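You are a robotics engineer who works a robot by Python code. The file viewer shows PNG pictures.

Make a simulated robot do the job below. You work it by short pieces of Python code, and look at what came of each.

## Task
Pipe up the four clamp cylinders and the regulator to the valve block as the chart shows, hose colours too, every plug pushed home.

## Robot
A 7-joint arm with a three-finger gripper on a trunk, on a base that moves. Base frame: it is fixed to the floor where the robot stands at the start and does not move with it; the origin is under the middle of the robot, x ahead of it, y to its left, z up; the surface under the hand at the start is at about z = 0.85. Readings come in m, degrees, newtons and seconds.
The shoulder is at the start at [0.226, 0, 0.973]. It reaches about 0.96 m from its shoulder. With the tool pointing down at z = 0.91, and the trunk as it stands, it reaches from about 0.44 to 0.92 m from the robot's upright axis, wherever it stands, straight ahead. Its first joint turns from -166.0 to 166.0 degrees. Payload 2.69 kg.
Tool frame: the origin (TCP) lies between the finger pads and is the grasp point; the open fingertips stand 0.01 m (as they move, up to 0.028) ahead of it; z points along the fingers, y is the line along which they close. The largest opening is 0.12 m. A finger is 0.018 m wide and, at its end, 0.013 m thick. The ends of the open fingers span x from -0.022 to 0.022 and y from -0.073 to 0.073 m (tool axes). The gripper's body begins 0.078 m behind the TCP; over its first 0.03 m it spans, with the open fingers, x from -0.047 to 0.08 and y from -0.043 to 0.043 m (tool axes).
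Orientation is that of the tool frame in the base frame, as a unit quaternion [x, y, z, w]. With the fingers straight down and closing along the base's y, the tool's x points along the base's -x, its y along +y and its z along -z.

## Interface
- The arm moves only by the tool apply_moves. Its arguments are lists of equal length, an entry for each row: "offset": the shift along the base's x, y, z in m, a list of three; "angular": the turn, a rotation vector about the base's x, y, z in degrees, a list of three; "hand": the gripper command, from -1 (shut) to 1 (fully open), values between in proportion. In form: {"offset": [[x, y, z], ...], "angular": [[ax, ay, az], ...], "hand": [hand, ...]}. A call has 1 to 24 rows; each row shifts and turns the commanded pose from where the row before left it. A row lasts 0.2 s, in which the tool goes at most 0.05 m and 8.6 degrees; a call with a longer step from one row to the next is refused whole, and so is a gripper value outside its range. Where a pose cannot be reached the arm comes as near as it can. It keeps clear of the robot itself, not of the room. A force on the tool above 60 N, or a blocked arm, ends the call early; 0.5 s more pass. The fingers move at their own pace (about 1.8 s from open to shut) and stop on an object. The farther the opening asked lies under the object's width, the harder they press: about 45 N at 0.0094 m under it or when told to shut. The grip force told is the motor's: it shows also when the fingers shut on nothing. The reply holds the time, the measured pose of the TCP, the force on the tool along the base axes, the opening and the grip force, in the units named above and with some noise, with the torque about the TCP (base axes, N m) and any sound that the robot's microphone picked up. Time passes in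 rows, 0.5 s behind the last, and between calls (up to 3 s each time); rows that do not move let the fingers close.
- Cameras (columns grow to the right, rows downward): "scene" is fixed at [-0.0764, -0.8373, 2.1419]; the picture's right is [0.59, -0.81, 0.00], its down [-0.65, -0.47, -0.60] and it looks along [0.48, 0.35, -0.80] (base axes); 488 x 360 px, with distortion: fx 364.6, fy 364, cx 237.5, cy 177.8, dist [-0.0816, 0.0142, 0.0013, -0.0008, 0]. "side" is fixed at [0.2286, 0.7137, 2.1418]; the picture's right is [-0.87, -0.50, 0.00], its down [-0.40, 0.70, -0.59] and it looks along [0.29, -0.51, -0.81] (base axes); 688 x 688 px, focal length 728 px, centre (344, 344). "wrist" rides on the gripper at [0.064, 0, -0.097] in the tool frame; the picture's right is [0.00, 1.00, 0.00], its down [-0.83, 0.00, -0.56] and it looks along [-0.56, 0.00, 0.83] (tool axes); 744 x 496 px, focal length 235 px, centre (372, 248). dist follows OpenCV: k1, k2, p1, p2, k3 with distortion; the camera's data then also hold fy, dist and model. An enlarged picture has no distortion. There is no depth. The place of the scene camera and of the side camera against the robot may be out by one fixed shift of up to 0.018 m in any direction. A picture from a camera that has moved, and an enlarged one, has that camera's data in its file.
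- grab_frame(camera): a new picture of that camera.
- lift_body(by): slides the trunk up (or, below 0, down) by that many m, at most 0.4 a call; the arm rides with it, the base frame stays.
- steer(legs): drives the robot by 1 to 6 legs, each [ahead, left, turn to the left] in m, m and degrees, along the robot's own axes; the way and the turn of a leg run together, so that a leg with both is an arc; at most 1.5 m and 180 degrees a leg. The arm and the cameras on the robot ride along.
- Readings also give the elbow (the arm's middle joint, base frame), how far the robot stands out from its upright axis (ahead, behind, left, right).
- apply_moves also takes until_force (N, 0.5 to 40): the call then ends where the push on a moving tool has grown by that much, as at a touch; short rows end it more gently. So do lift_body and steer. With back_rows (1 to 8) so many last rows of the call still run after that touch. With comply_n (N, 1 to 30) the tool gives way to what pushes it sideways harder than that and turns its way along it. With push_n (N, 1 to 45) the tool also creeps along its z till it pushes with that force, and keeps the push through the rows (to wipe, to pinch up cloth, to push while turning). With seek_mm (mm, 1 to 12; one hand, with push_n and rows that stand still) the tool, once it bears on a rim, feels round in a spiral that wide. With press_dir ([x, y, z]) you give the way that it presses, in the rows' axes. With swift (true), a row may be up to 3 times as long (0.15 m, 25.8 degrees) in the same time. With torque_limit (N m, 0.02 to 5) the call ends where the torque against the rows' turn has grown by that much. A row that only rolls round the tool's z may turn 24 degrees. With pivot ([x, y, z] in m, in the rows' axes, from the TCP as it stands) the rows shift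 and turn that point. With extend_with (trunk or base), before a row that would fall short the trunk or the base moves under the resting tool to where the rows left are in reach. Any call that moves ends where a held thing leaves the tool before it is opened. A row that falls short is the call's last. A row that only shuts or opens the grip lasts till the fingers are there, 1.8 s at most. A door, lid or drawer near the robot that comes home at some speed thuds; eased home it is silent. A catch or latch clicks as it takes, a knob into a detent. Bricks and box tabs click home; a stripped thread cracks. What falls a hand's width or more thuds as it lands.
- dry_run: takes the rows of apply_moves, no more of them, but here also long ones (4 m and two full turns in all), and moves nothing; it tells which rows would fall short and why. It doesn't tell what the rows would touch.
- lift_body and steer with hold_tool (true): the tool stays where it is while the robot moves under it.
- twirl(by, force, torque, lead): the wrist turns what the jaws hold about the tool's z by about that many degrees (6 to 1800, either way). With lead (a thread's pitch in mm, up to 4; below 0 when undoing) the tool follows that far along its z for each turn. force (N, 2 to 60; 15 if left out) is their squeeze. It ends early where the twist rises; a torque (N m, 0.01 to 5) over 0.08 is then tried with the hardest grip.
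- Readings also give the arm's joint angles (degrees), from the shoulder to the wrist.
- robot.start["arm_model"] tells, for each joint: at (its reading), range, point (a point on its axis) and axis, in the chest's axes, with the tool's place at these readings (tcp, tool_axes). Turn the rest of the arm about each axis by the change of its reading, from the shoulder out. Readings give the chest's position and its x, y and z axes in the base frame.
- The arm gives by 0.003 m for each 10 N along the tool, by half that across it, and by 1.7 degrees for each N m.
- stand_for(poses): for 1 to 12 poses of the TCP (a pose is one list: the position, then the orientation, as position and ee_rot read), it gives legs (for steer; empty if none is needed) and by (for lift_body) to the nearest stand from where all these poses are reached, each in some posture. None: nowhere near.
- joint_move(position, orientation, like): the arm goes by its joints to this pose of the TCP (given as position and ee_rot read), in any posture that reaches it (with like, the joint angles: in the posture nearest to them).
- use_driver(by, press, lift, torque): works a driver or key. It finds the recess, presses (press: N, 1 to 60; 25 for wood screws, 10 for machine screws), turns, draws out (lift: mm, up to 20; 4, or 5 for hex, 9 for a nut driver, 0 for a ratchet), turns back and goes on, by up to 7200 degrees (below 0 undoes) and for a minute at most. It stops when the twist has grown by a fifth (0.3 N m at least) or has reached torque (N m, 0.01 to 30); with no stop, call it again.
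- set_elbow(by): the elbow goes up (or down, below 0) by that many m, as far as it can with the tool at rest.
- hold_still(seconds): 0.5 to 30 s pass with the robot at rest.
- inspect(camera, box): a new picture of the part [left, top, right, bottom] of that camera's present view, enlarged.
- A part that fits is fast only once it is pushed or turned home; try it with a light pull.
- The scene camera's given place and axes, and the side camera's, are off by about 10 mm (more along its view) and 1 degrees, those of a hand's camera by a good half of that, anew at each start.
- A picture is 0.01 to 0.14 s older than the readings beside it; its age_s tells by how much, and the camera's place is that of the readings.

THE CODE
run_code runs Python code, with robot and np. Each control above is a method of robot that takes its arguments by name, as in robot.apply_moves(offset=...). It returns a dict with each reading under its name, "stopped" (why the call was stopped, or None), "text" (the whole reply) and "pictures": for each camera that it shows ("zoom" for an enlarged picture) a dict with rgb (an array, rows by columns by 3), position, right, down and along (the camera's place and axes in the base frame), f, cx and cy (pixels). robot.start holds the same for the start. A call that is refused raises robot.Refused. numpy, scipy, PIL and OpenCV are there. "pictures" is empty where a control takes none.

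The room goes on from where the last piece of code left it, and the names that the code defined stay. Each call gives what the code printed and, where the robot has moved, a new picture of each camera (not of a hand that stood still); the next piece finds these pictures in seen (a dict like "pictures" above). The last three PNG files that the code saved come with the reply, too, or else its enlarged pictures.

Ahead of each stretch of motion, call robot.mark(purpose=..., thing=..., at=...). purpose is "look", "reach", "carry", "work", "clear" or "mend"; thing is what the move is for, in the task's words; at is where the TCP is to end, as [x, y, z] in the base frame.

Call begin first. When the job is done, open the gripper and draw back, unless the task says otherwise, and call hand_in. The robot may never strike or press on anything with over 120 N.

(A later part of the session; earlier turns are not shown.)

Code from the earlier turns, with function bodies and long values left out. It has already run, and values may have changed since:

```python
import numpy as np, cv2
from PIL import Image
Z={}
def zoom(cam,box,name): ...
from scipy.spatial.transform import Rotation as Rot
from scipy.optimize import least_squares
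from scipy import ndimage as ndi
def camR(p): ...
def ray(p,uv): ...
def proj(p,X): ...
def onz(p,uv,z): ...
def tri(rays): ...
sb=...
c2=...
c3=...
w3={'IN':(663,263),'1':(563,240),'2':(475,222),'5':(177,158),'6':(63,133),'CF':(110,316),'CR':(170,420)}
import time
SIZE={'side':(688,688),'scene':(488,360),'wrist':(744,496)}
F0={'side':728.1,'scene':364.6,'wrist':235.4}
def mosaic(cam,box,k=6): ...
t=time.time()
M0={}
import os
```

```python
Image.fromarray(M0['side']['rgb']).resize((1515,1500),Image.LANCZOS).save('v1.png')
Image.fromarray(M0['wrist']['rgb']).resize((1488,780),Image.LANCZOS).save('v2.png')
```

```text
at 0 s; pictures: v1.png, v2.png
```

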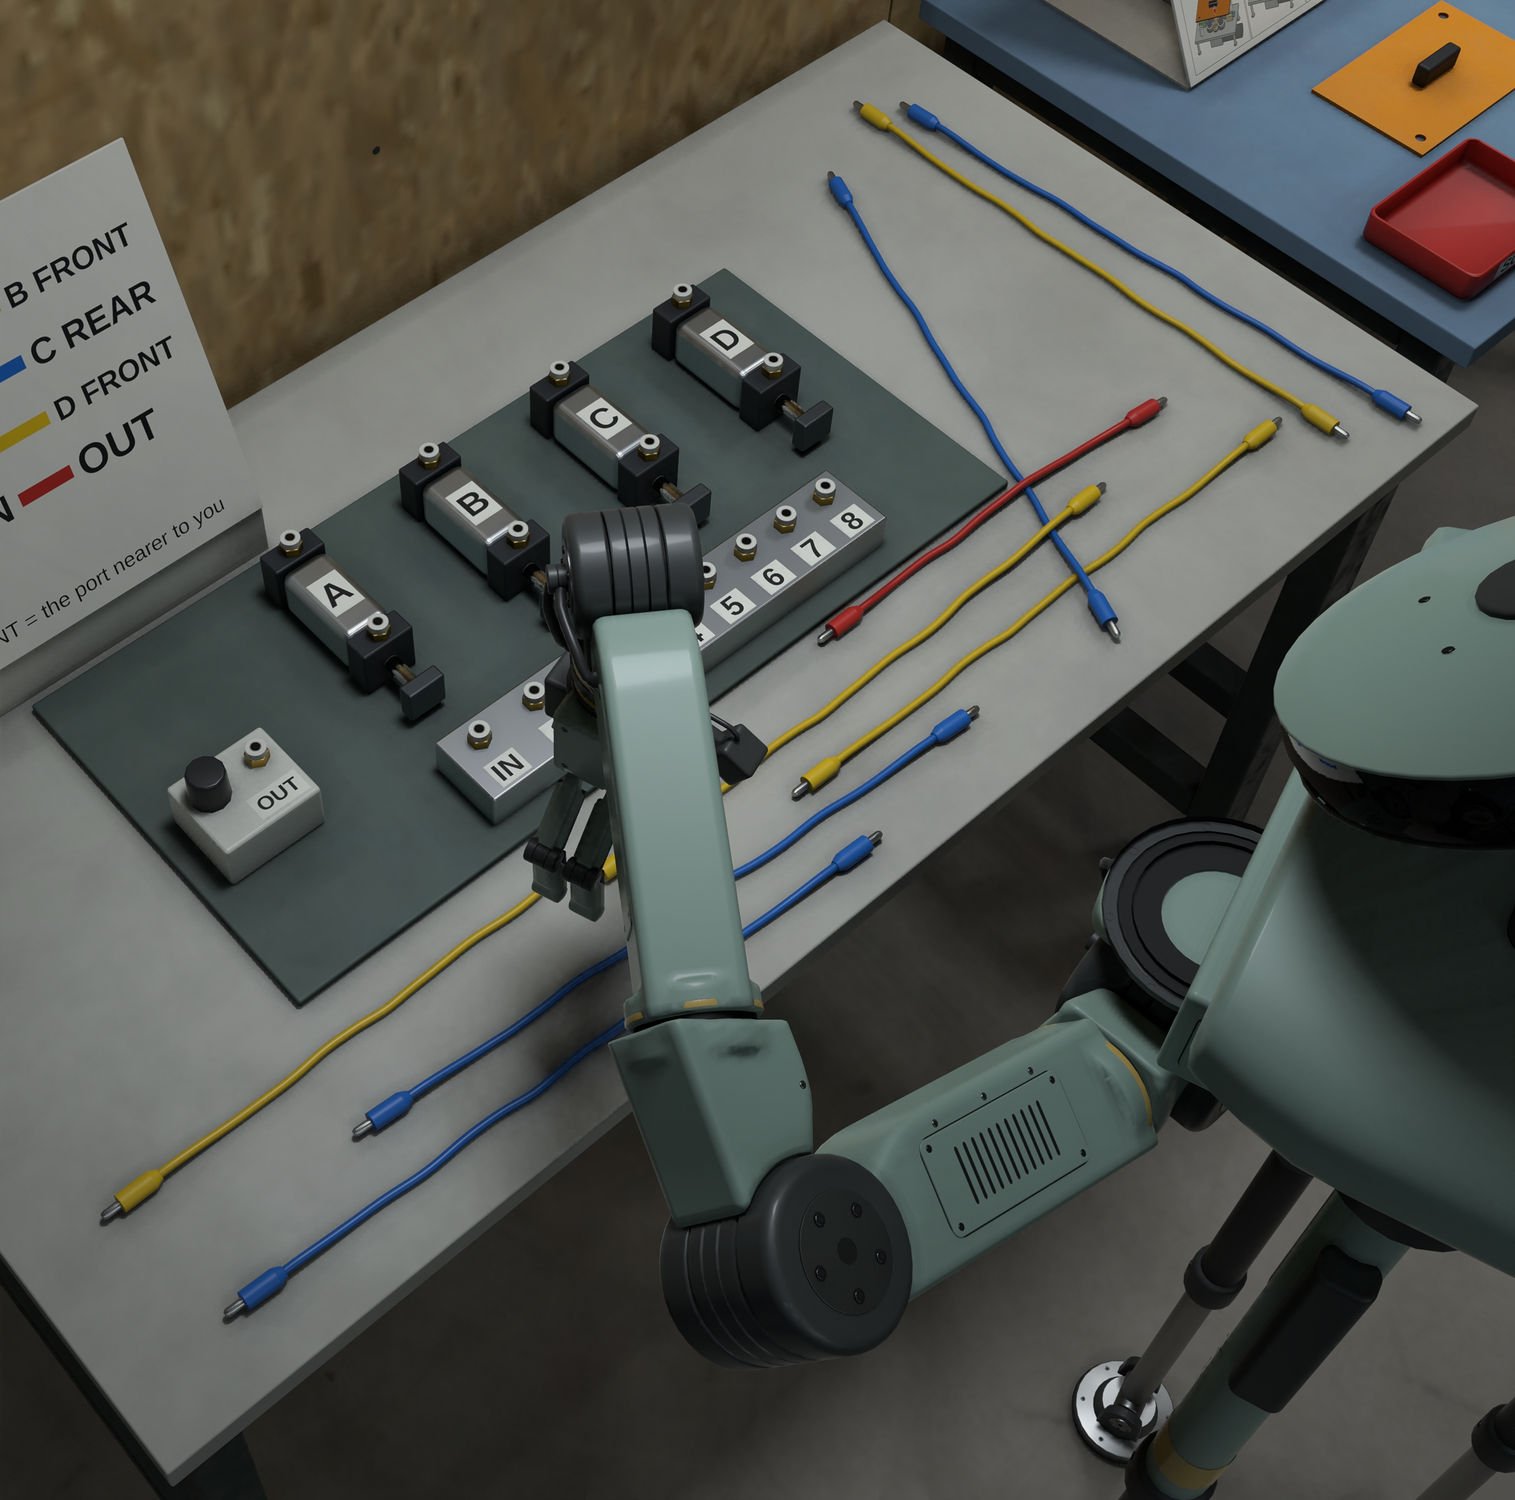

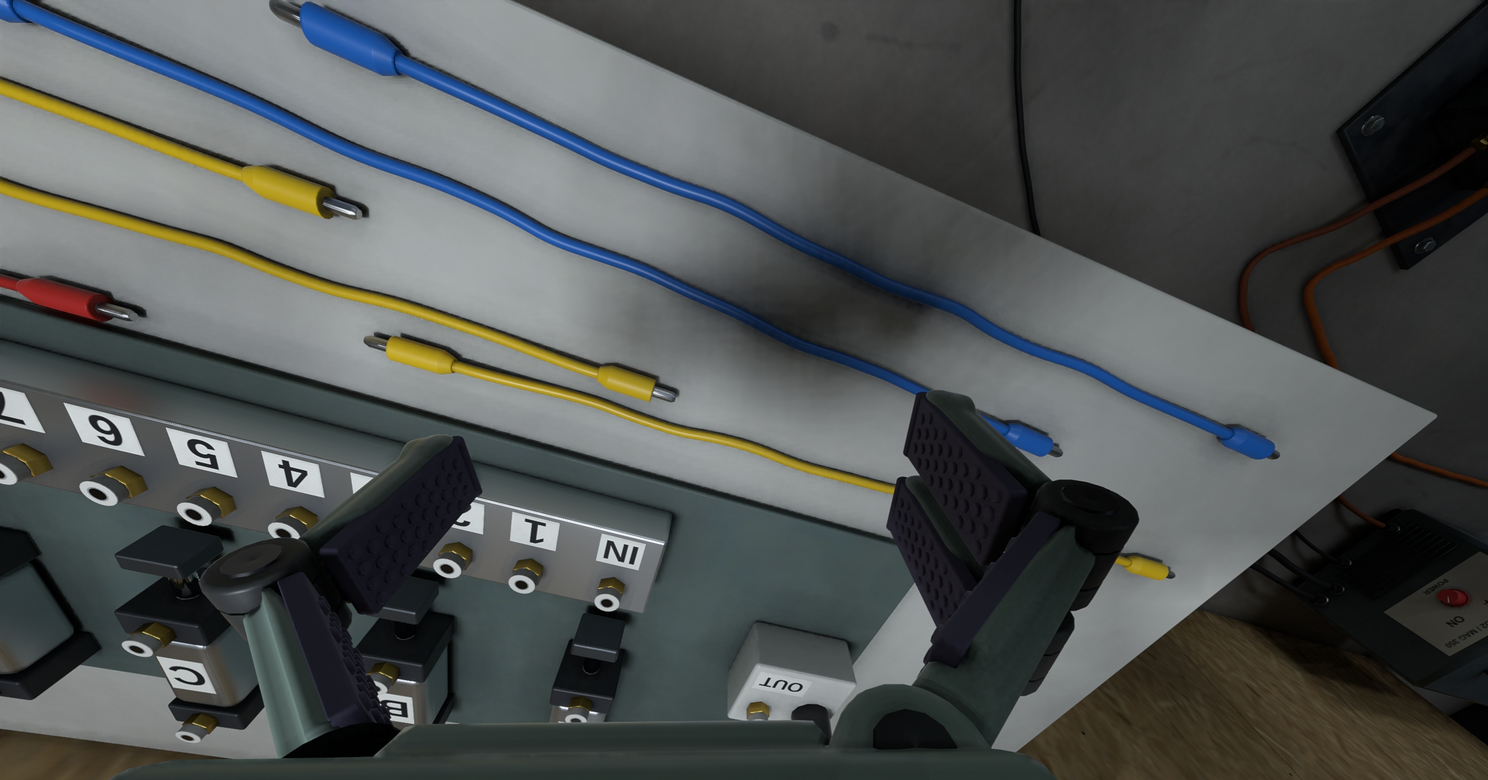

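```python
def hole(p,uv,rad):
    """centre of the dark hole near uv (continuous px coords, index+0.5)"""
    g=p['rgb'].astype(np.float32).mean(2); u,v=int(uv[0]),int(uv[1]); R=int(rad*3.2)
    y0,x0=max(0,v-R),max(0,u-R)
    w=g[y0:v+R+1,x0:u+R+1]; w=cv2.GaussianBlur(w,(0,0),0.7)
    hi=np.percentile(w,95); 
    yy,xx=np.mgrid[:w.shape[0],:w.shape[1]]; dd=np.hypot(xx+x0-uv[0],yy+y0-uv[1])
    lo=w[dd<rad*1.3].min(); th=(lo+hi)/2
    lab,n=ndi.label(w<th); best=None
    for i in range(1,n+1):
        m=lab==i
        if m[0].any() or m[-1].any() or m[:,0].any() or m[:,-1].any(): continue
        if m.sum()<0.25*rad*rad: continue
        c=dd[m].min()+0.2*dd[m].mean()
        if best is None or c<best[0]: best=(c,m)
    if best is None: return None
    m=ndi.binary_fill_holes(best[1]); md=ndi.binary_dilation(m,iterations=1)
    wt=np.where(ndi.binary_erosion(m),1,np.clip((hi-w)/(hi-lo),0,1))*md
    return np.array([(wt*xx).sum()/wt.sum()+x0+.5,(wt*yy).sum()/wt.sum()+y0+.5]),m.sum()
def cmask(rgb,col):
    a=rgb.astype(np.float32); r,g,b=a[...,0],a[...,1],a[...,2]; s=r+g+b+12
    if col=='b': return (b-r)/s
    if col=='y': return (np.minimum(r,g*1.15)-b)/s
    return (r-np.maximum(g,b))/s
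def barrel(p,uv,col,rad):
    u,v=int(uv[0]),int(uv[1]); R=int(rad*6); y0,x0=max(0,v-R),max(0,u-R)
    m=(cmask(p['rgb'][y0:v+R,x0:u+R],col)>0.13).astype(np.uint8); m=ndi.binary_fill_holes(m).astype(np.uint8)
    k=int(rad*1.45)|1; o=cv2.morphologyEx(m,cv2.MORPH_OPEN,cv2.getStructuringElement(cv2.MORPH_ELLIPSE,(k,k)))
    lab,n=ndi.label(o); i=lab[v-y0,u-x0]
    if i==0: return None
    yy,xx=np.nonzero(lab==i); return np.array([xx.mean()+x0+.5,yy.mean()+y0+.5])
ps={'side':{'OUT':(256,747),'IN':(479,729),'1':(533,690),'6':(746,541),'7':(785,513),'8':(824,485),'AR':(290,540),'AF':(378,622),'BR':(429,452),'BF':(518,530),'CR':(559,371),'CF':(649,443),'DR':(682,292),'DF':(773,361)},
'scene':{'OUT':(575,292),'IN':(571,441),'1':(607,481),'2':(636,514),'3':(666,549),'4':(697,584),'5':(729,620),'6':(761,657),'7':(794,695),'8':(828,734),'AR':(801,314),'AF':(692,367),'BR':(898,411),'BF':(788,469),'CR':(1003,516),'CF':(891,578),'DR':(1117,629),'DF':(1002,696)},
'wrist':{'IN':(608,602),'1':(522,584),'2':(448,568),'5':(197,514),'6':(100,492),'CF':(138,648),'CR':(190,736),'AF':(576,718)}}
SC={'side':2,'scene':1,'wrist':2}; RAD={'side':9,'scene':4.5,'wrist':11}
obs=[]
for c in ps:
    for k,uv in ps[c].items():
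        h=hole(M0[c],np.array(uv)*SC[c],RAD[c])
        if h is None: print('miss',c,k); continue
        obs.append((c,'P'+k,h[0],0.6))
# plugs
pl={'side':{'B1L':(262,1286),'B1R':(853,852),'B2L':(388,1110),'B2R':(951,725),'Y1L':(138,1190),'Y2R':(1086,498),'Y3L':(822,773),'Y3R':(1261,433),'RL':(845,620),'RR':(1144,411),'B3F':(1101,607),'B3B':(840,190),'Y4F':(1319,418),'Y4B':(875,115),'B4F':(1390,404),'B4B':(923,116)},
'scene':{'B1L':(145,336),'B1R':(421,742),'B2R':(549,848),'Y1R':(550,645),'Y2L':(453,566),'Y2R':(838,1032),'Y3L':(514,727),'Y3R':(928,1261),'RL':(697,774),'RR':(975,1129),'B3F':(676,1018),'B3B':(1373,868),'Y4F':(950,1346),'Y4B':(1524,927),'B4F':(969,1449),'B4B':(1528,981)},
'wrist':{'B1L':(1250,444),'B1R':(347,38),'B2L':(1030,440),'Y1L':(1147,567),'Y1R':(418,354),'Y2L':(628,383),'Y3L':(286,191),'RL':(64,299)}}
BR={'side':19,'scene':10,'wrist':22}
for c in pl:
    for k,uv in pl[c].items():
        rad=BR[c]
        if c=='wrist': rad={'B1R':42,'Y3L':34,'RL':28,'Y1R':27,'Y2L':26,'B1L':24,'B2L':24,'Y1L':17}[k]
        b=barrel(M0[c],np.array(uv)*SC[c],k[0].lower(),rad)
        if b is None: print('miss',c,k); continue
        obs.append((c,'G'+k,b,2.0 if c!='wrist' else 3))
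# corners
for c,k,uv in [('side','T_fr',(1478,408)),('scene','T_fr',(970,1590)),('side','T_br',(884,20)),('scene','T_br',(1744,979)),('side','T_fl',(171,1482)),('wrist','T_fl',(1437,415)),('scene','T_fl',(42,308)),
               ('side','C_fr',(1007,483)),('scene','C_fr',(876,961)),('side','C_br',(724,268)),('scene','C_br',(1232,735)),('side','C_bl',(33,708)),('scene','C_bl',(703,206))]:
    obs.append((c,k,np.array(uv,float)*SC[c],3.0))
def adj(p,d):
    q=dict(p); R=Rot.from_rotvec(d[3:6]).as_matrix(); q['position']=p['position']+d[:3]
    U,_,Vt=np.linalg.svd(camR(p)); Cc=U@Vt
    for a,row in zip(['right','down','along'],Cc): q[a]=R@row
    return q
names=sorted({o[1] for o in obs}); 
X0={}
for n in names:
    oo=[o for o in obs if o[1]==n]; z0=0.857 if n[0]!='P' else 0.915
    X0[n]=onz(M0[oo[0][0]],oo[0][2],z0)
cams=['side','scene','wrist']
def unpack(x):
    C={c:adj(M0[c],x[6*i:6*i+6]) for i,c in enumerate(cams)}; g=x[18:23]
    P={n:x[23+3*i:26+3*i] for i,n in enumerate(names)}; return C,g,P
def res(x):
    C,g,P=unpack(x); r=[]
    for c,n,uv,s in obs: r+=list((proj(C[c],P[n])[0]-uv)/s)
    for i,c in enumerate(cams):
        sp,sr=(0.012,0.012) if c!='wrist' else (0.004,0.006)
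        r+=list(x[6*i:6*i+3]/sp)+list(x[6*i+3:6*i+6]/sr)
    zt,zv,zc,zg,zp=g
    r+=[(zt-0.85)/0.003,(zg-zt-0.007)/0.001,(zp-zt-0.004)/0.002]
    for n in names:
        z=P[n][2]
        if n[0]=='G': r.append((z-zg)/0.001)
        elif n[0]=='T': r.append((z-zt)/0.001)
        elif n[0]=='C': r.append((z-zp)/0.001)
        elif n[1:] in ['IN']+list('12345678'): r.append((z-zv)/0.0001)
        elif n!='POUT': r.append((z-zc)/0.0001)
    return np.array(r)
x0=np.concatenate([np.zeros(18),[0.85,0.91,0.92,0.857,0.854]]+[X0[n] for n in names])
sol=least_squares(res,x0,loss='soft_l1',x_scale=0.001)
C0,g,P0=unpack(sol.x); print(sol.cost,g.round(4)); print(sol.x[:18].reshape(3,6).round(4))
for n in names: print(n,P0[n].round(4),[ (c,np.round(proj(C0[c],P0[n])[0]-uv,1).tolist()) for c,m,uv,s in obs if m==n])
```

```text
miss wrist AF
23.478208855128877 [0.8486 0.9028 0.9157 0.8568 0.8537]
[[ 0.0127 -0.0068 -0.0123 -0.001  -0.0018  0.0062]
 [-0.0042 -0.0149 -0.0026 -0.0124  0.0031 -0.0178]
 [-0.0005  0.0019  0.0072  0.018  -0.0051  0.0017]]
C_bl [1.0274 0.1044 0.8537] [('side', [-0.6, -0.9]), ('scene', [-1.9, 1.9])]
C_br [ 0.8089 -0.5495  0.8539] [('side', [0.1, 1.2]), ('scene', [1.5, -0.2])]
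C_fr [ 0.5079 -0.4471  0.8538] [('side', [-0.9, -0.3]), ('scene', [-0.7, 1.9])]
GB1L [0.6372 0.3753 0.8568] [('side', [-0.1, 0.1]), ('scene', [1.7, 0.2]), ('wrist', [0.6, -0.6])]
GB1R [ 0.4638 -0.0789  0.8567] [('side', [1.1, -2.2]), ('scene', [-0.2, -0.0]), ('wrist', [2.2, -0.3])]
GB2L [0.634  0.2397 0.8572] [('side', [-0.3, 0.3]), ('wrist', [-1.0, -0.6])]
GB2R [ 0.45   -0.2107  0.8567] [('side', [0.0, -0.0]), ('scene', [-0.0, -0.1])]
GB3B [ 0.7649 -0.6832  0.8566] [('side', [0.4, 0.1]), ('scene', [0.2, -0.8])]
GB3F [ 0.3985 -0.3658  0.8573] [('side', [-0.1, 1.0]), ('scene', [1.5, 0.4])]
GB4B [ 0.7445 -0.8091  0.8566] [('side', [0.1, -0.3]), ('scene', [-0.2, -0.1])]
GB4F [ 0.2773 -0.6775  0.8566] [('side', [-0.3, -0.8]), ('scene', [-1.0, 0.4])]
GRL [ 0.5567 -0.2603  0.8568] [('side', [-1.4, -0.0]), ('scene', [0.7, -0.2]), ('wrist', [-0.4, -1.8])]
GRR [ 0.4439 -0.5667  0.8569] [('side', [-0.3, -0.1]), ('scene', [-0.3, 0.6])]
GY1L [0.7387 0.3627 0.8568] [('side', [0.1, 0.1]), ('wrist', [-0.2, 0.3])]
GY1R [ 0.5843 -0.0982  0.8569] [('scene', [-0.1, 0.6]), ('wrist', [0.1, 0.3])]
GY2L [0.5986 0.0065 0.8569] [('scene', [-0.1, 0.7]), ('wrist', [0.2, 0.4])]
GY2R [ 0.4492 -0.4569  0.8572] [('side', [-0.6, 0.4]), ('scene', [0.2, 1.2])]
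GY3L [ 0.5112 -0.1295  0.8568] [('side', [0.1, -0.6]), ('scene', [-0.3, 0.3]), ('wrist', [0.6, -0.1])]
GY3R [ 0.3552 -0.5905  0.8568] [('side', [-0.5, -0.4]), ('scene', [-0.7, 0.8])]
GY4B [ 0.7816 -0.7883  0.8565] [('side', [0.2, -0.4]), ('scene', [-0.3, -0.3])]
GY4F [ 0.3214 -0.6338  0.8565] [('side', [-0.1, -0.7]), ('scene', [-0.8, 0.0])]
P1 [ 0.7052 -0.0602  0.9028] [('side', [0.1, 0.1]), ('scene', [0.1, -0.1]), ('wrist', [-0.0, 0.1])]
P2 [ 0.6921 -0.099   0.9028] [('scene', [-0.1, -0.1]), ('wrist', [-0.0, -0.0])]
P3 [ 0.6789 -0.1381  0.9028] [('scene', [0.0, 0.0])]
P4 [ 0.6658 -0.177   0.9028] [('scene', [0.0, 0.0])]
P5 [ 0.6528 -0.2157  0.9028] [('scene', [-0.1, -0.1]), ('wrist', [-0.1, 0.0])]
P6 [ 0.6397 -0.2547  0.9028] [('side', [0.4, 0.1]), ('scene', [0.1, -0.0]), ('wrist', [0.1, 0.2])]
P7 [ 0.6267 -0.2935  0.9028] [('side', [-0.0, 0.2]), ('scene', [0.2, 0.1])]
P8 [ 0.6136 -0.3324  0.9028] [('side', [-0.0, 0.1]), ('scene', [0.2, 0.1])]
PAF [ 0.8261 -0.0482  0.9157] [('side', [-0.1, 0.0]), ('scene', [0.0, 0.2])]
PAR [ 0.9234 -0.0811  0.9157] [('side', [-0.1, -0.1]), ('scene', [-0.2, 0.2])]
PBF [ 0.7847 -0.1715  0.9157] [('side', [-0.0, -0.0]), ('scene', [-0.0, 0.1])]
PBR [ 0.882  -0.2043  0.9157] [('side', [-0.1, -0.1]), ('scene', [-0.2, 0.1])]
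PCF [ 0.7432 -0.2949  0.9157] [('side', [0.1, -0.1]), ('scene', [0.0, -0.2]), ('wrist', [0.1, -0.1])]
PCR [ 0.8406 -0.3276  0.9157] [('side', [-0.3, 0.0]), ('scene', [-0.1, -0.1]), ('wrist', [-0.2, -0.2])]
PDF [ 0.7017 -0.4182  0.9157] [('side', [-0.0, 0.0]), ('scene', [0.0, 0.1])]
PDR [ 0.799  -0.451   0.9157] [('side', [0.1, 0.0]), ('scene', [0.1, -0.2])]
PIN [ 0.7212 -0.0128  0.9028] [('side', [0.0, 0.1]), ('scene', [0.1, -0.0]), ('wrist', [-0.0, 0.0])]
POUT [0.8403 0.0821 0.913 ] [('side', [0.0, 0.0]), ('scene', [0.1, -0.1])]
T_br [ 0.8373 -0.9268  0.8488] [('side', [-0.1, 1.1]), ('scene', [0.9, 0.1])]
T_fl [0.6224 0.493  0.8475] [('side', [-1.9, -13.0]), ('wrist', [0.7, -4.3]), ('scene', [-4.2, -11.7])]
T_fr [ 0.2144 -0.7184  0.8479] [('side', [1.2, -2.7]), ('scene', [-1.7, -1.9])]
at 0 s; pictures: none, as the robot has not moved
```

```python
def rect(p,o,ex,ey,w,h,res):
    """plane view: origin o at centre; ex right, ey up"""
    W,H=int(w/res),int(h/res)
    a,b=np.meshgrid((np.arange(W)+.5-W/2)*res,-(np.arange(H)+.5-H/2)*res)
    X=o+a.reshape(-1,1)*ex+b.reshape(-1,1)*ey
    uv=(proj(p,X)-.5).astype(np.float32)
    bad=((X-p['position'])@np.array(p['along']))<=0; uv[bad]=-99
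    return cv2.remap(p['rgb'],uv[:,0].reshape(H,W),uv[:,1].reshape(H,W),cv2.INTER_LINEAR)
def grid(im,res,step=0.005,col=(255,255,255)):
    im=np.ascontiguousarray(im).copy(); H,W=im.shape[:2]; ov=im.copy()
    n=int(max(W,H)*res/step/2)+1
    for i in range(-n,n+1):
        x=int(round(W/2+i*step/res-.5)); y=int(round(H/2+i*step/res-.5)); c=(255,0,255) if i==0 else col
        cv2.line(ov,(x,0),(x,H),c,1); cv2.line(ov,(0,y),(W,y),c,1)
    return cv2.addWeighted(im,0.7,ov,0.3,0)
def unit(v): v=np.array(v,float); return v/np.linalg.norm(v)
ZZ=np.array([0,0,1.])
U=unit(P0['P8']-P0['PIN']); V=np.cross(ZZ,U); print(U,V,np.degrees(np.arctan2(V[1],V[0])))
ims=[]
for n,c,d in [('GB1R','wrist',U),('GY1R','wrist',U),('GY3L','wrist',-U),('GB1L','side',-U)]:
    o=P0[n]; vw=unit(C0[c]['position']-o); ey=unit(np.cross(vw,d))
    ims.append(grid(rect(C0[c],o,d,ey,0.07,0.03,0.0001),0.0001))
Image.fromarray(np.vstack([np.hstack(ims[:2]),np.hstack(ims[2:])])).save('v1.png')
ims=[]
for n,c in [('P5','wrist'),('PCF','wrist'),('PIN','side'),('POUT','side')]:
    o=P0[n]; vw=unit(C0[c]['position']-o); ex=unit(np.cross(ZZ,vw))
    ims.append(grid(rect(C0[c],o-[0,0,0.0],ex,ZZ,0.04,0.07,0.0001),0.0001))
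Image.fromarray(np.hstack(ims)).save('v2.png')
o=np.array([0.62,-0.22,0.855])
Image.fromarray(grid(rect(C0['scene'],o,U,V,1.4,0.72,0.001),0.001,0.1)).save('v3.png')
```

```text
[-3.18952122e-01 -9.47770828e-01  2.06576125e-05] [ 0.94777083 -0.31895212  0.        ] -18.599565525100527
at 0 s; pictures: v1.png, v2.png, v3.png
```

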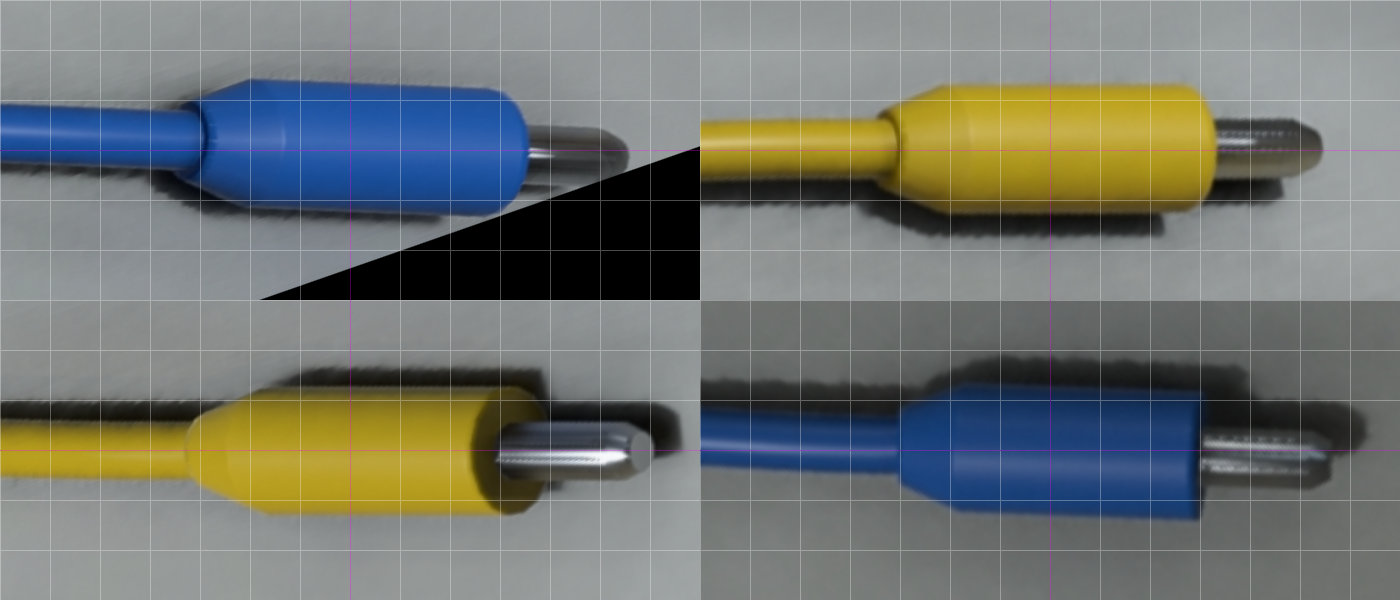

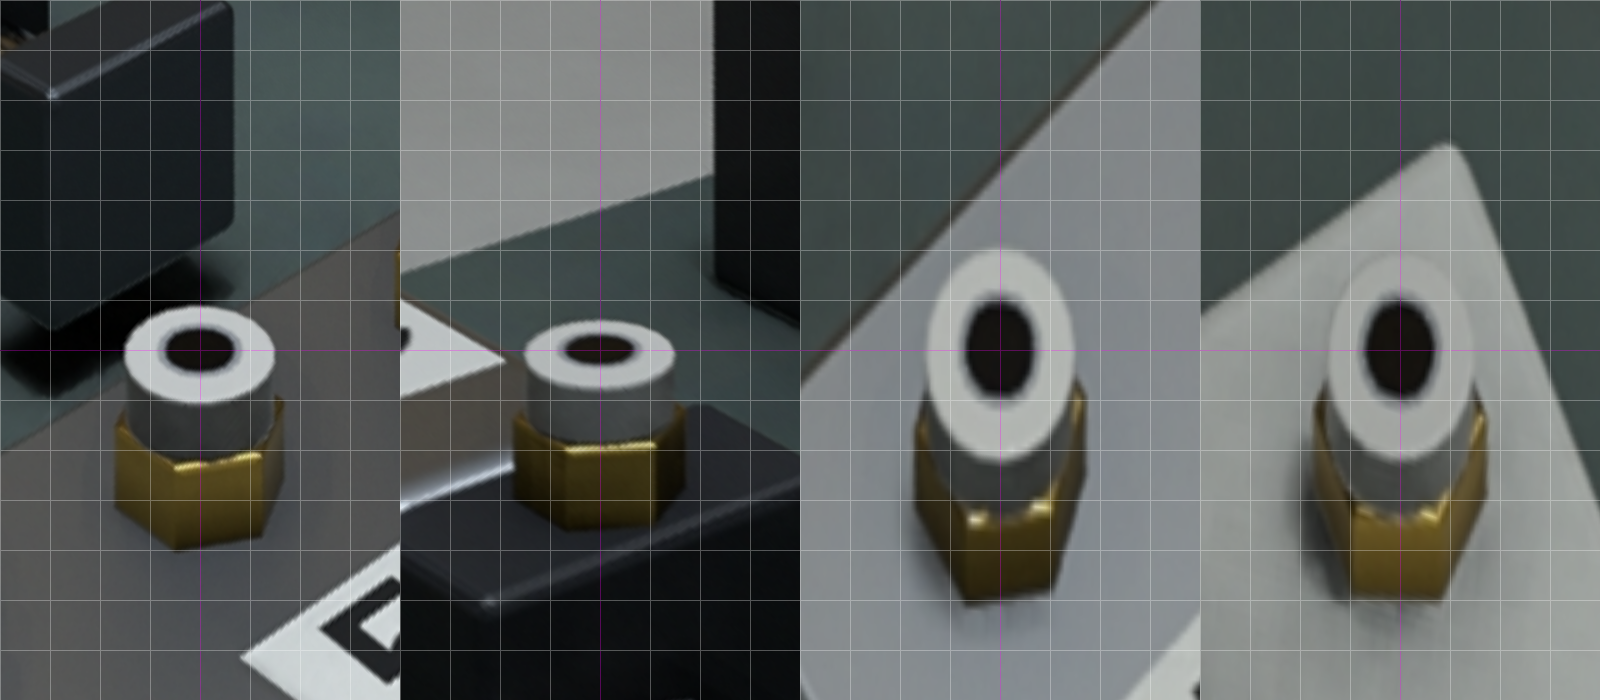

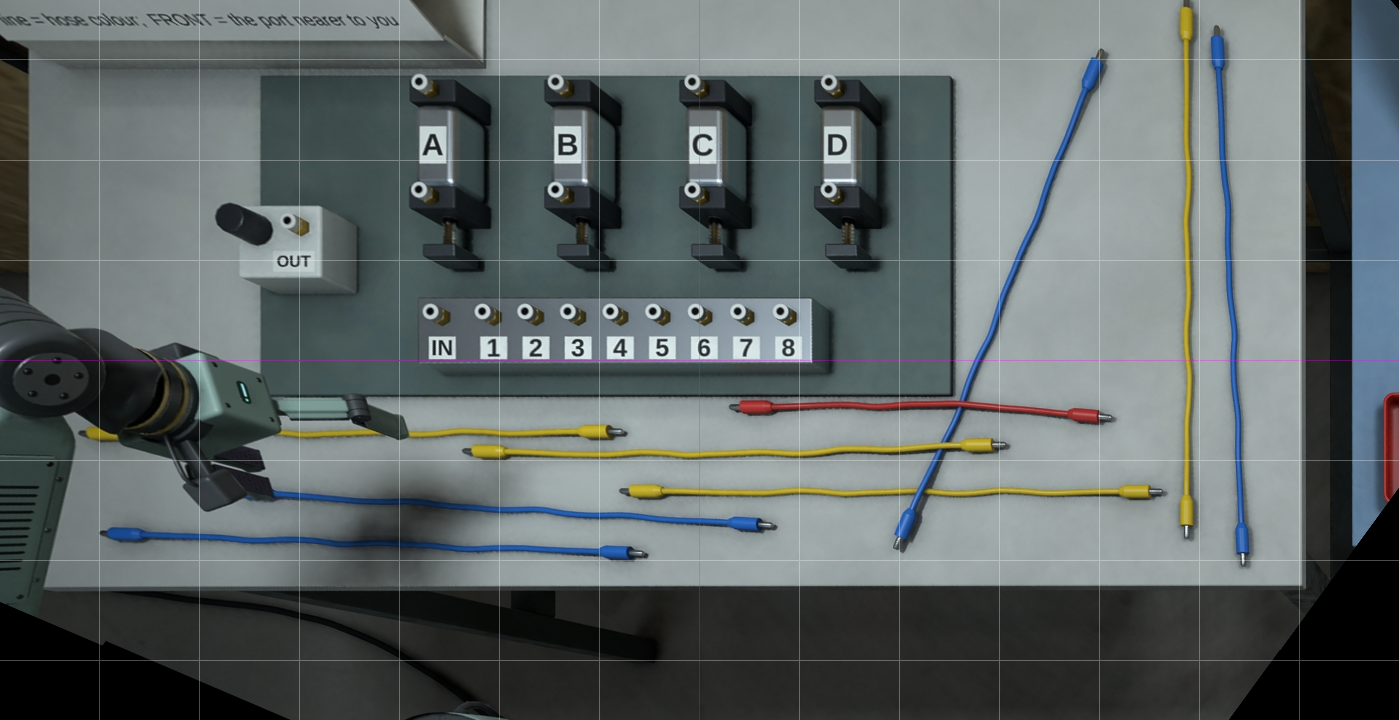

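```python
AM=robot.start['arm_model']
Q0=np.array(AM['at']); QR=np.array(AM['range']); JP=np.array(AM['point']); JA=np.array([unit(a) for a in AM['axis']])
TCP0=np.array(AM['tcp']); RT0=np.array(AM['tool_axes']).T
def rodr(a,t):
    K=np.array([[0,-a[2],a[1]],[a[2],0,-a[0]],[-a[1],a[0],0]]); return np.eye(3)+np.sin(t)*K+(1-np.cos(t))*K@K
def fk(q,chest,Rc=np.eye(3)):
    R=Rc.copy(); t=np.array(chest,float); pts=[];ax=[];fr=[]
    for i in range(7):
        pts.append(R@JP[i]+t); ax.append(R@JA[i])
        Ri=rodr(JA[i],np.radians(q[i]-Q0[i])); t=t+R@(JP[i]-Ri@JP[i]); R=R@Ri; fr.append((R.copy(),t.copy()))
    return R@TCP0+t,R@RT0,np.array(pts),np.array(ax),fr
CH0=np.array(robot.start['chest position'])
p,R,pts,ax,fr=fk(Q0,CH0); print(p,R.round(3),pts.round(3))
def drawbox(im,cam,p,R,lo,hi,col,off=(0,0),s=1):
    c=np.array([[x,y,z] for x in (lo[0],hi[0]) for y in (lo[1],hi[1]) for z in (lo[2],hi[2])])
    uv=(proj(cam,c@R.T+p)-off)*s
    for i in range(8):
        for j in range(i):
            if bin(i^j).count('1')==1: cv2.line(im,tuple(int(a) for a in uv[i]),tuple(int(a) for a in uv[j]),col,1,cv2.LINE_AA)
def drawcyl(im,cam,c,a,r,h0,h1,col,off=(0,0),s=1):
    a=unit(a); e1=unit(np.cross(a,[0.3,0.5,0.81])); e2=np.cross(a,e1); th=np.linspace(0,2*np.pi,40)
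    for h in (h0,h1):
        uv=(proj(cam,c+a*h+r*(np.outer(np.cos(th),e1)+np.outer(np.sin(th),e2)))-off)*s
        cv2.polylines(im,[(uv*16).astype(np.int32)],False,col,1,cv2.LINE_AA,4)
pT=np.array(robot.start['position']); RT=Rot.from_quat(robot.start['ee_rot']).as_matrix()
outs=[]
for c,box,s in [('scene',(170,70,490,520),2.6),('side',(960,960,1600,1860),1.3)]:
    im=cv2.resize(M0[c]['rgb'][box[1]:box[3],box[0]:box[2]],None,fx=s,fy=s,interpolation=cv2.INTER_CUBIC)
    im=np.clip(255*(im/255.)**0.7,0,255).astype(np.uint8)
    k=dict(off=np.array(box[:2]),s=s)
    drawbox(im,C0[c],pT,RT,(-0.032,-0.043,-0.13),(0.032,0.043,-0.078),(255,0,0),**k)
    drawbox(im,C0[c],pT,RT,(-0.047,-0.02,-0.135),(-0.032,0.02,-0.095),(255,255,0),**k)
    drawbox(im,C0[c],pT,RT,(-0.009,-0.073,-0.02),(0.009,-0.06,0.01),(0,255,0),**k)
    drawbox(im,C0[c],pT,RT,(-0.022,0.06,-0.02),(0.022,0.073,0.01),(0,255,0),**k)
    drawcyl(im,C0[c],pts[5],ax[5],0.036,-0.038,0.038,(0,255,255),**k)
    drawcyl(im,C0[c],pT,RT[:,2],0.034,-0.14,-0.17,(255,0,255),**k)
    outs.append(im[:1170,:832])
Image.fromarray(np.hstack(outs)).save('v1.png')
r=robot.dry_run(offset=[[0,0,0.03]],angular=[[0,0,20]],hand=[1]); print(r)
```

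```text
[0.5697 0.0645 0.9996] [[-1.  0.  0.]
 [ 0.  1. -0.]
 [-0. -0. -1.]] [[0.225 0.    1.073]
 [0.225 0.    0.973]
 [0.251 0.099 1.009]
 [0.34  0.315 1.11 ]
 [0.427 0.25  1.163]
 [0.57  0.065 1.235]
 [0.57  0.064 1.165]]
{'stopped': None, 'text': 'every row is in reach', 'every row is in reach': '', 'pictures': {}}
at 0 s; pictures: scene, wrist, side, v1.png
```

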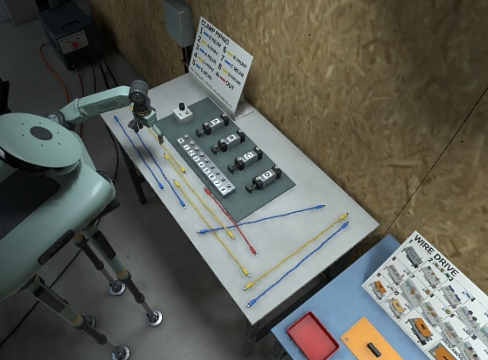

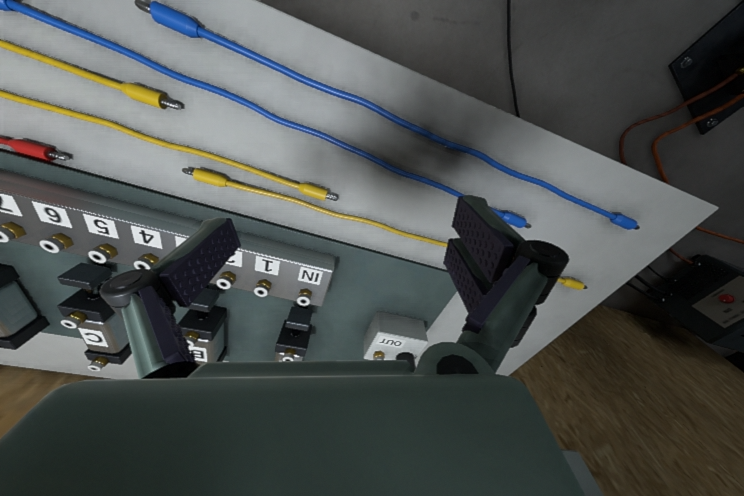

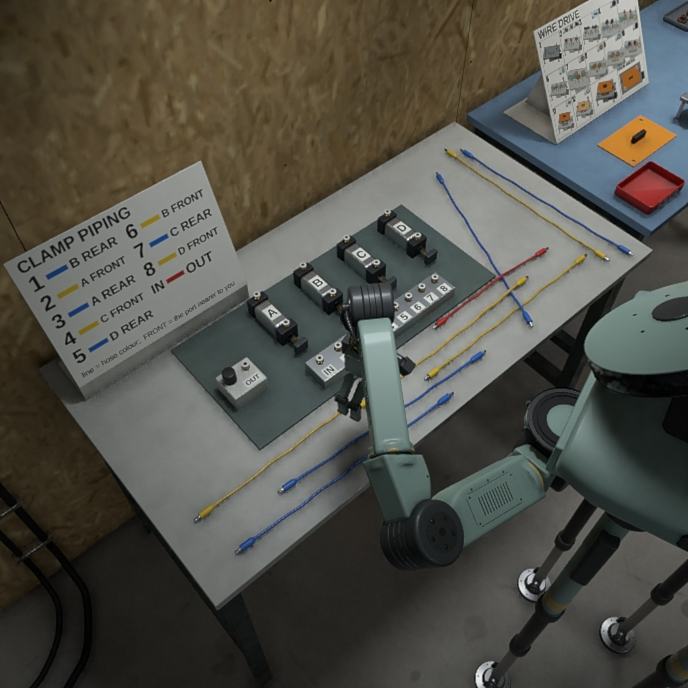

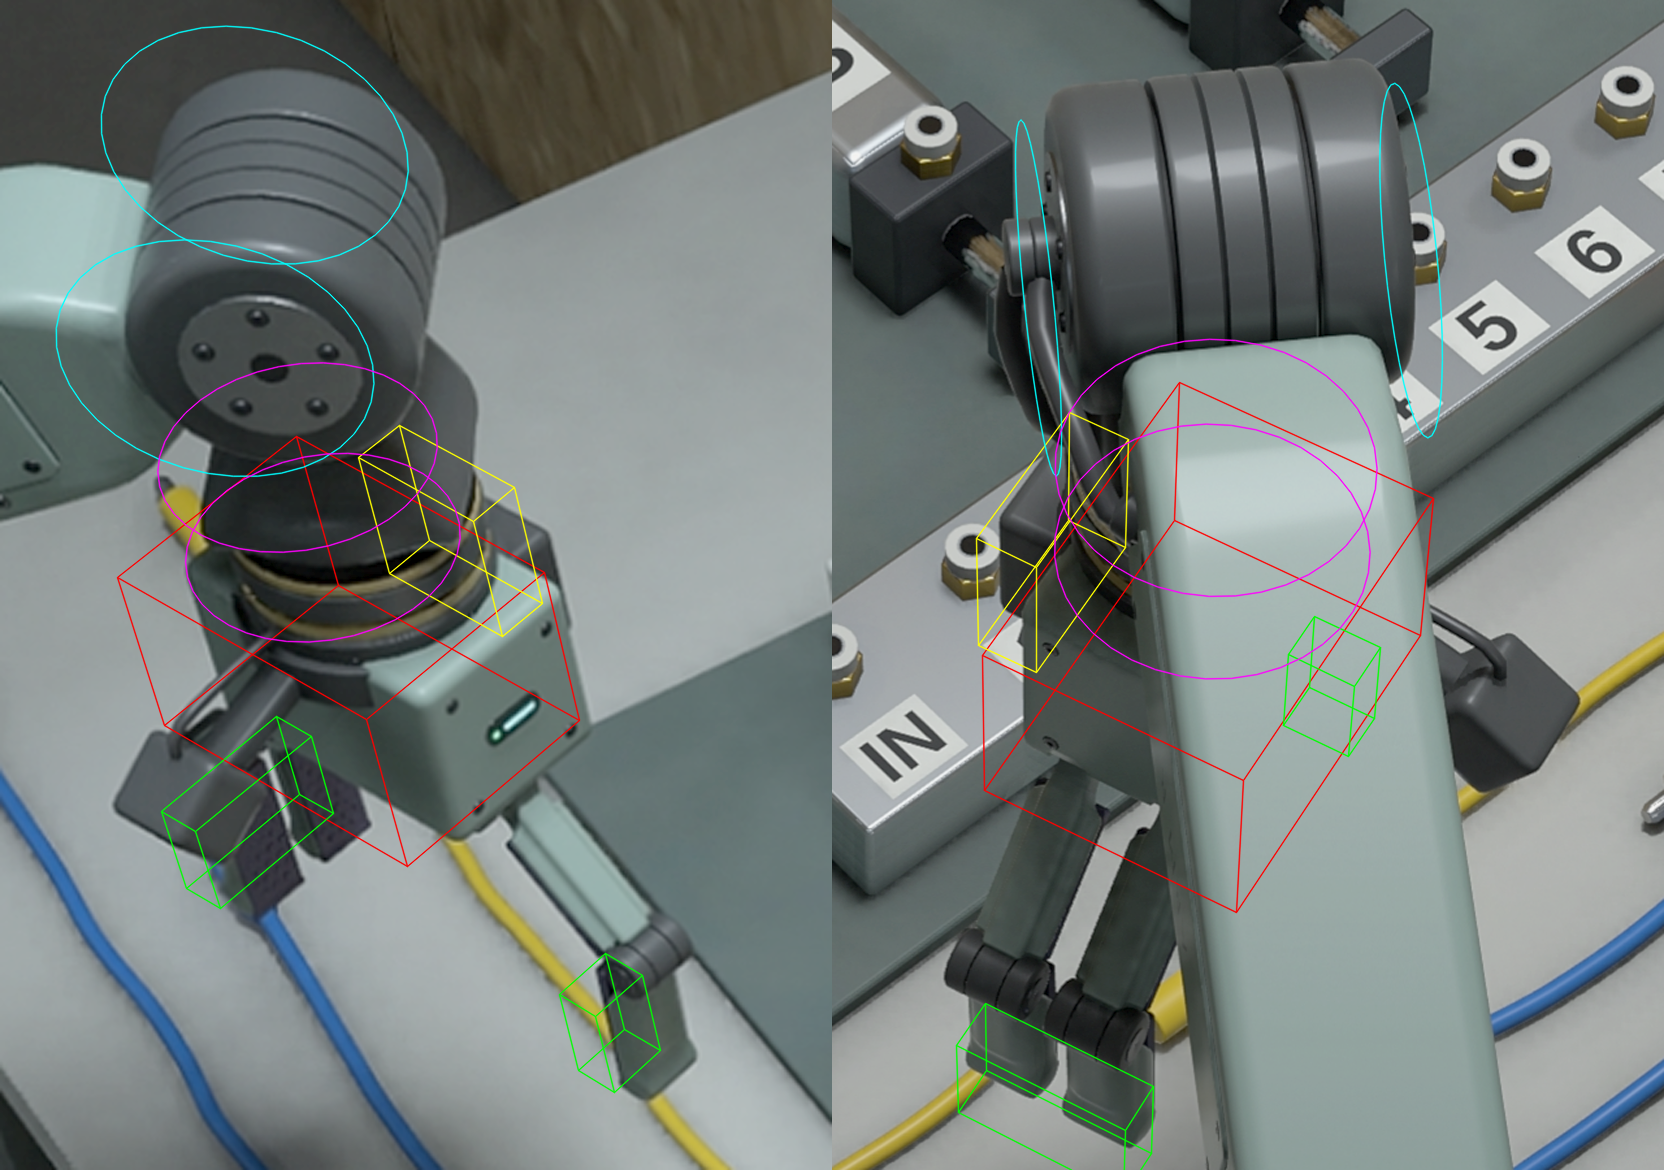

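```python
def crop(p,box,s=1,g=0.6):
    im=p['rgb'][box[1]:box[3],box[0]:box[2]]
    im=cv2.resize(im,None,fx=s,fy=s,interpolation=cv2.INTER_CUBIC)
    return np.clip(255*(im/255.)**g,0,255).astype(np.uint8)
a=crop(M0['wrist'],(760,840,1010,1090),3); b=crop(M0['wrist'],(1740,760,1990,1090),3)
Image.fromarray(np.hstack([np.pad(a,((0,240),(0,0),(0,0))),b])).save('v1.png')
```

```text
at 0 s; pictures: v1.png
```

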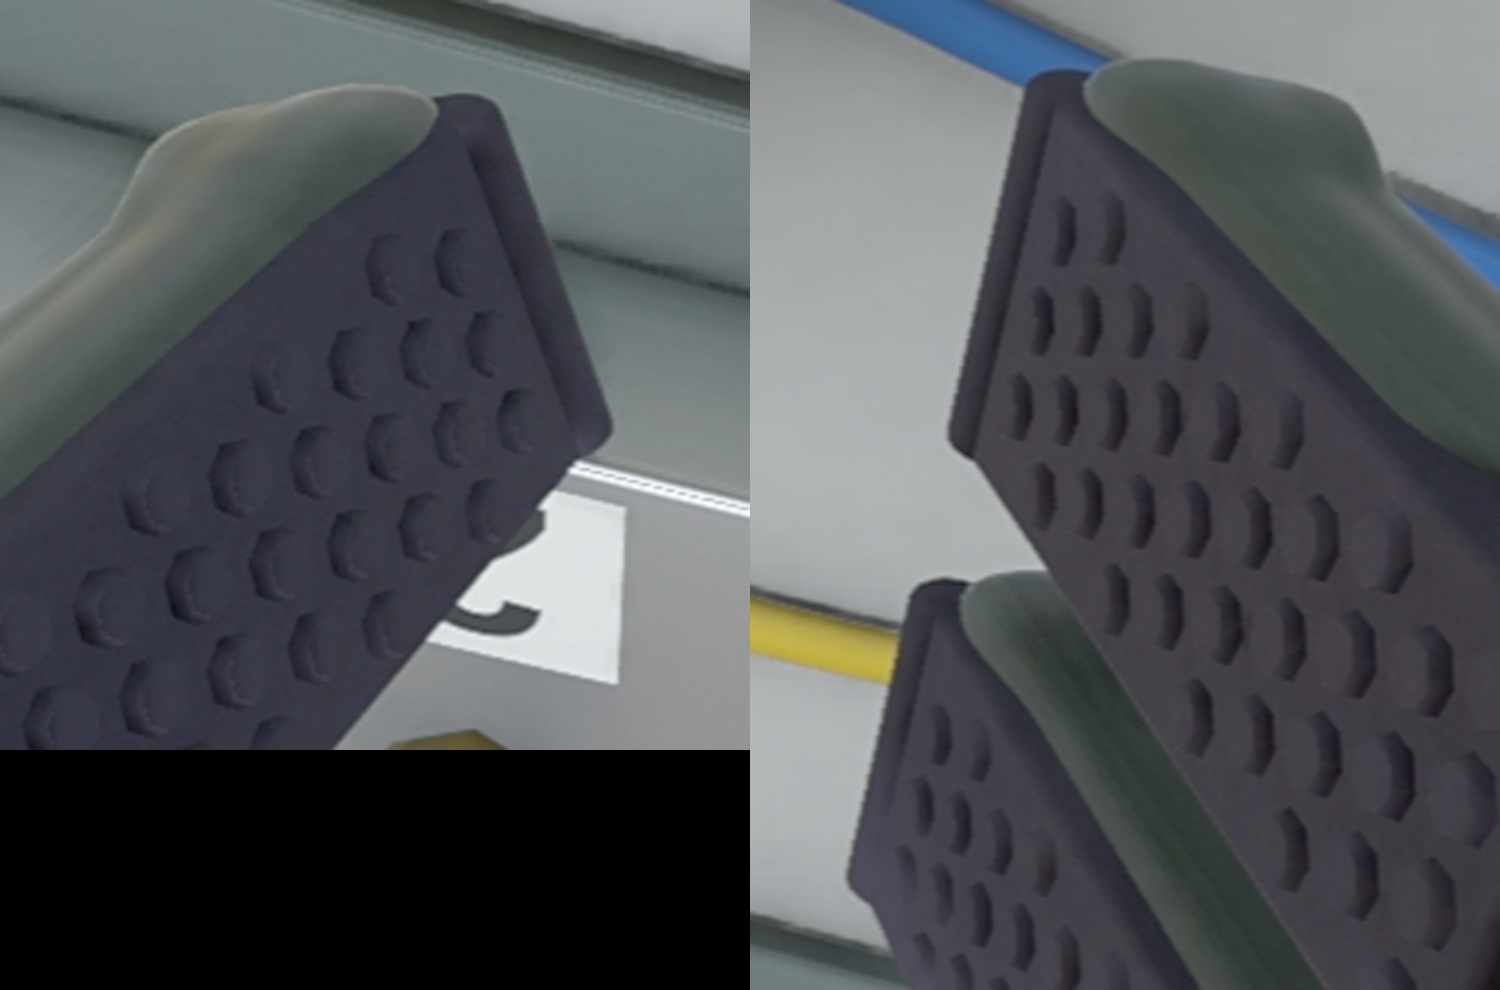

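```python
def sc_(x,y): return np.array([170+x/2.6,70+y/2.6])
def sd_(x,y): return np.array([960+(x-832)/1.3,960+y/1.3])
def wl(x,y): return np.array([760+x/3,840+y/3])
def wr(x,y): return np.array([1740+(x-750)/3,760+y/3])
# h = [lip half width, tip z, screw x, screw z1, screw z2, cap dist, finger centre]
H0=np.array([0.008,0.009,0.022,-0.122,-0.088,0.035,0.013]); HS=np.array([0.001,0.0015,0.01,0.01,0.01,0.003,0.0005])
def handobs(h):
    w,zt,sx,z1,z2,cp,fc=h; T=lambda x,y,z: pT+RT@np.array([x,y,z])
    return [('wrist',T(w,-0.06,zt),wl(494,100),3),('wrist',T(-w,-0.06,zt),wl(612,432),3),
     ('wrist',T(fc+w,0.06,zt),wr(1028,78),3),('wrist',T(fc-w,0.06,zt),wr(948,440),3),('wrist',T(-fc+w,0.06,zt),wr(915,586),3),('wrist',T(-fc-w,0.06,zt),wr(846,885),3),
     ('scene',T(sx,-0.043,z1),sc_(452,706),1),('scene',T(-sx,-0.043,z1),sc_(546,629),1),('scene',T(sx,-0.043,z2),sc_(479,808),1),('scene',T(-sx,-0.043,z2),sc_(571,730),1),
     ('side',T(-sx,0.043,z1),sd_(1049,648),2),('side',T(-sx,0.043,z2),sd_(1049,743),2),
     ('scene',T(0,0,-0.2354)-cp*ax[5],sc_(268,367),1.5),
     ('scene',T(-fc-w,0.06,zt),sc_(370,825),3),('scene',T(-fc+w,0.06,zt),sc_(325,862),3),('scene',T(fc-w,0.06,zt),sc_(303,880),3),
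     ('side',T(fc,0.071,zt),sd_(1098,1133),5),('side',T(-fc,0.071,zt),sd_(1003,1088),5)]
def res2(x):
    C,g,P=unpack(x[:-7]); h=x[-7:]
    r=list(res(x[:-7]))+list((h-H0)/HS)
    for c,X,uv,s in handobs(h): r+=list((proj(C[c],X)[0]-uv)/s)
    return np.array(r)
obs=[o for o in obs if o[1]!='T_fl' or o[0]=='wrist']
sol2=least_squares(res2,np.concatenate([sol.x,H0]),loss='soft_l1',x_scale=0.001)
C0,g,P0=unpack(sol2.x[:-7]); print(sol2.cost,g.round(4),sol2.x[-7:].round(4)); print(sol2.x[:18].reshape(3,6).round(4))
for c,X,uv,s in handobs(sol2.x[-7:]): print(c,(proj(C0[c],X)[0]-uv).round(1),end='; ')
U=unit((P0['P8']-P0['PIN'])*[1,1,0]); V=np.cross(ZZ,U); print(np.degrees(np.arctan2(V[1],V[0])))
for n in names: print(n,P0[n].round(4),round(P0[n]@U,4),round(P0[n]@V,4))
```

```text
19.19482523985403 [0.8506 0.9045 0.9174 0.8581 0.8554] [ 0.0089  0.0091  0.0171 -0.1282 -0.0922  0.0356  0.0129]
[[ 0.0018  0.0013 -0.0118 -0.0009 -0.0041  0.0131]
 [-0.0019 -0.0057  0.0009 -0.0142  0.0034 -0.0122]
 [-0.0038  0.0123  0.0085  0.0171 -0.0054  0.0075]]
wrist [0.1 0.4]; wrist [0.6 0.1]; wrist [ 0.8 -0.4]; wrist [-0.1  0.1]; wrist [-0.4  0.7]; wrist [ 0.4 -1.5]; scene [0.1 0.1]; scene [ 0.5 -0.6]; scene [-0.  0.]; scene [ 0.3 -0.1]; side [0.7 0.8]; side [0.6 0. ]; scene [-0.9 -0.3]; scene [ 0.7 -0.2]; scene [0.5 0.1]; scene [ 1.  -0.1]; side [ 1.4 -1.5]; side [ 0.4 -4.7]; -18.234755871935352
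C_bl [1.024  0.1177 0.8553] -0.4322 0.9357
C_br [ 0.8096 -0.5374  0.8555] 0.2571 0.9372
C_fr [ 0.5078 -0.4365  0.8555] 0.2557 0.6189
GB1L [0.6318 0.3861 0.858 ] -0.5644 0.4792
GB1R [ 0.4614 -0.0688  0.8581] -0.079 0.4598
GB2L [0.6295 0.2505 0.8585] -0.4349 0.5195
GB2R [ 0.4483 -0.2006  0.8582] 0.0503 0.4885
GB3B [ 0.7665 -0.6714  0.858 ] 0.3979 0.9381
GB3F [ 0.3978 -0.3559  0.8587] 0.2136 0.4892
GB4B [ 0.747  -0.7976  0.858 ] 0.5237 0.9591
GB4F [ 0.2787 -0.6683  0.8578] 0.5475 0.4738
GRL [ 0.5553 -0.2496  0.8583] 0.0633 0.6055
GRR [ 0.4446 -0.5566  0.8582] 0.3895 0.5964
GY1L [0.7334 0.3742 0.858 ] -0.5849 0.5795
GY1R [ 0.582  -0.0875  0.8583] -0.099 0.5802
GY2L [0.5957 0.0173 0.8582] -0.2028 0.5603
GY2R [ 0.4492 -0.4467  0.8586] 0.2838 0.5664
GY3L [ 0.5091 -0.1192  0.8582] -0.0461 0.5208
GY3R [ 0.356  -0.5808  0.8581] 0.4402 0.5199
GY4B [ 0.784  -0.7766  0.8579] 0.4923 0.9876
GY4F [ 0.3225 -0.6243  0.8578] 0.492 0.5017
P1 [ 0.7024 -0.0486  0.9045] -0.1736 0.6824
P2 [ 0.6896 -0.0875  0.9045] -0.1326 0.6824
P3 [ 0.6767 -0.1267  0.9045] -0.0914 0.6823
P4 [ 0.6639 -0.1656  0.9045] -0.0504 0.6824
P5 [ 0.6511 -0.2045  0.9045] -0.0095 0.6824
P6 [ 0.6382 -0.2435  0.9045] 0.0315 0.6823
P7 [ 0.6254 -0.2823  0.9045] 0.0724 0.6824
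P8 [ 0.6126 -0.3213  0.9045] 0.1135 0.6824
PAF [ 0.8233 -0.0361  0.9174] -0.2234 0.7933
PAR [ 0.9209 -0.0684  0.9174] -0.2232 0.8961
PBF [ 0.7827 -0.1595  0.9174] -0.0934 0.7933
PBR [ 0.8803 -0.1918  0.9174] -0.0932 0.8961
PCF [ 0.742  -0.2831  0.9174] 0.0367 0.7933
PCR [ 0.8396 -0.3154  0.9174] 0.0368 0.8961
PDF [ 0.7013 -0.4066  0.9174] 0.1667 0.7933
PDR [ 0.7989 -0.4389  0.9174] 0.1669 0.8961
PIN [ 0.7181 -0.0012  0.9045] -0.2236 0.6824
POUT [0.8368 0.0942 0.9144] -0.3513 0.7653
T_br [ 0.8405 -0.9146  0.8506] 0.6057 1.0845
T_fl [0.6171 0.5012 0.8506] -0.6691 0.4293
T_fr [ 0.2162 -0.7093  0.8496] 0.606 0.4273
at 0 s; pictures: none, as the robot has not moved
```

```python
outs=[]
for c,box,s in [('scene',(170,70,490,520),2.6),('side',(960,960,1600,1860),1.3)]:
    im=crop(M0[c],box,s,0.7)
    k=dict(off=np.array(box[:2]),s=s)
    drawbox(im,C0[c],pT,RT,(-0.028,-0.043,-0.137),(0.028,0.043,-0.084),(255,0,0),**k)
    drawbox(im,C0[c],pT,RT,(-0.047,-0.022,-0.135),(-0.028,0.022,-0.098),(255,255,0),**k)
    drawcyl(im,C0[c],pts[5],ax[5],0.036,-0.036,0.036,(0,255,255),**k)
    drawcyl(im,C0[c],pT,RT[:,2],0.034,-0.14,-0.17,(255,0,255),**k)
    outs.append(im[:1000,:832])
Image.fromarray(np.hstack(outs)).save('v1.png')
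RB=np.array([U,V,ZZ]).T
def W(u,v,z): return RB@np.array([u,v,z])
def uvz(p): return np.array(p)@RB
BOX=[((-0.2465,0.640,0.855),(0.137,0.698,0.890))]
for uc in (-0.2233,-0.0933,0.0367,0.1668):
    BOX+=[((uc-0.019,0.782,0.855),(uc+0.019,0.805,0.903)),((uc-0.019,0.885,0.855),(uc+0.019,0.908,0.903)),((uc-0.016,0.805,0.86),(uc+0.016,0.885,0.899)),((uc-0.02,0.736,0.862),(uc+0.02,0.748,0.895))]
BOX+=[((-0.409,0.708,0.855),(-0.329,0.781,0.900))]
outs=[]
for c,box,s in [('scene',(470,220,970,620),1.7),('side',(300,850,1200,1800),0.9)]:
    im=crop(M0[c],box,s,0.7); k=dict(off=np.array(box[:2]),s=s)
    for lo,hi in BOX: drawbox(im,C0[c],np.zeros(3),RB,lo,hi,(255,0,0),**k)
    drawcyl(im,C0[c],W(-0.388,0.758,0),ZZ,0.014,0.9,0.926,(0,255,255),**k)
    outs.append(np.pad(im,((0,860-im.shape[0]),(0,0),(0,0))))
Image.fromarray(np.hstack(outs)).save('v2.png')
```

```text
at 0 s; pictures: v1.png, v2.png
```

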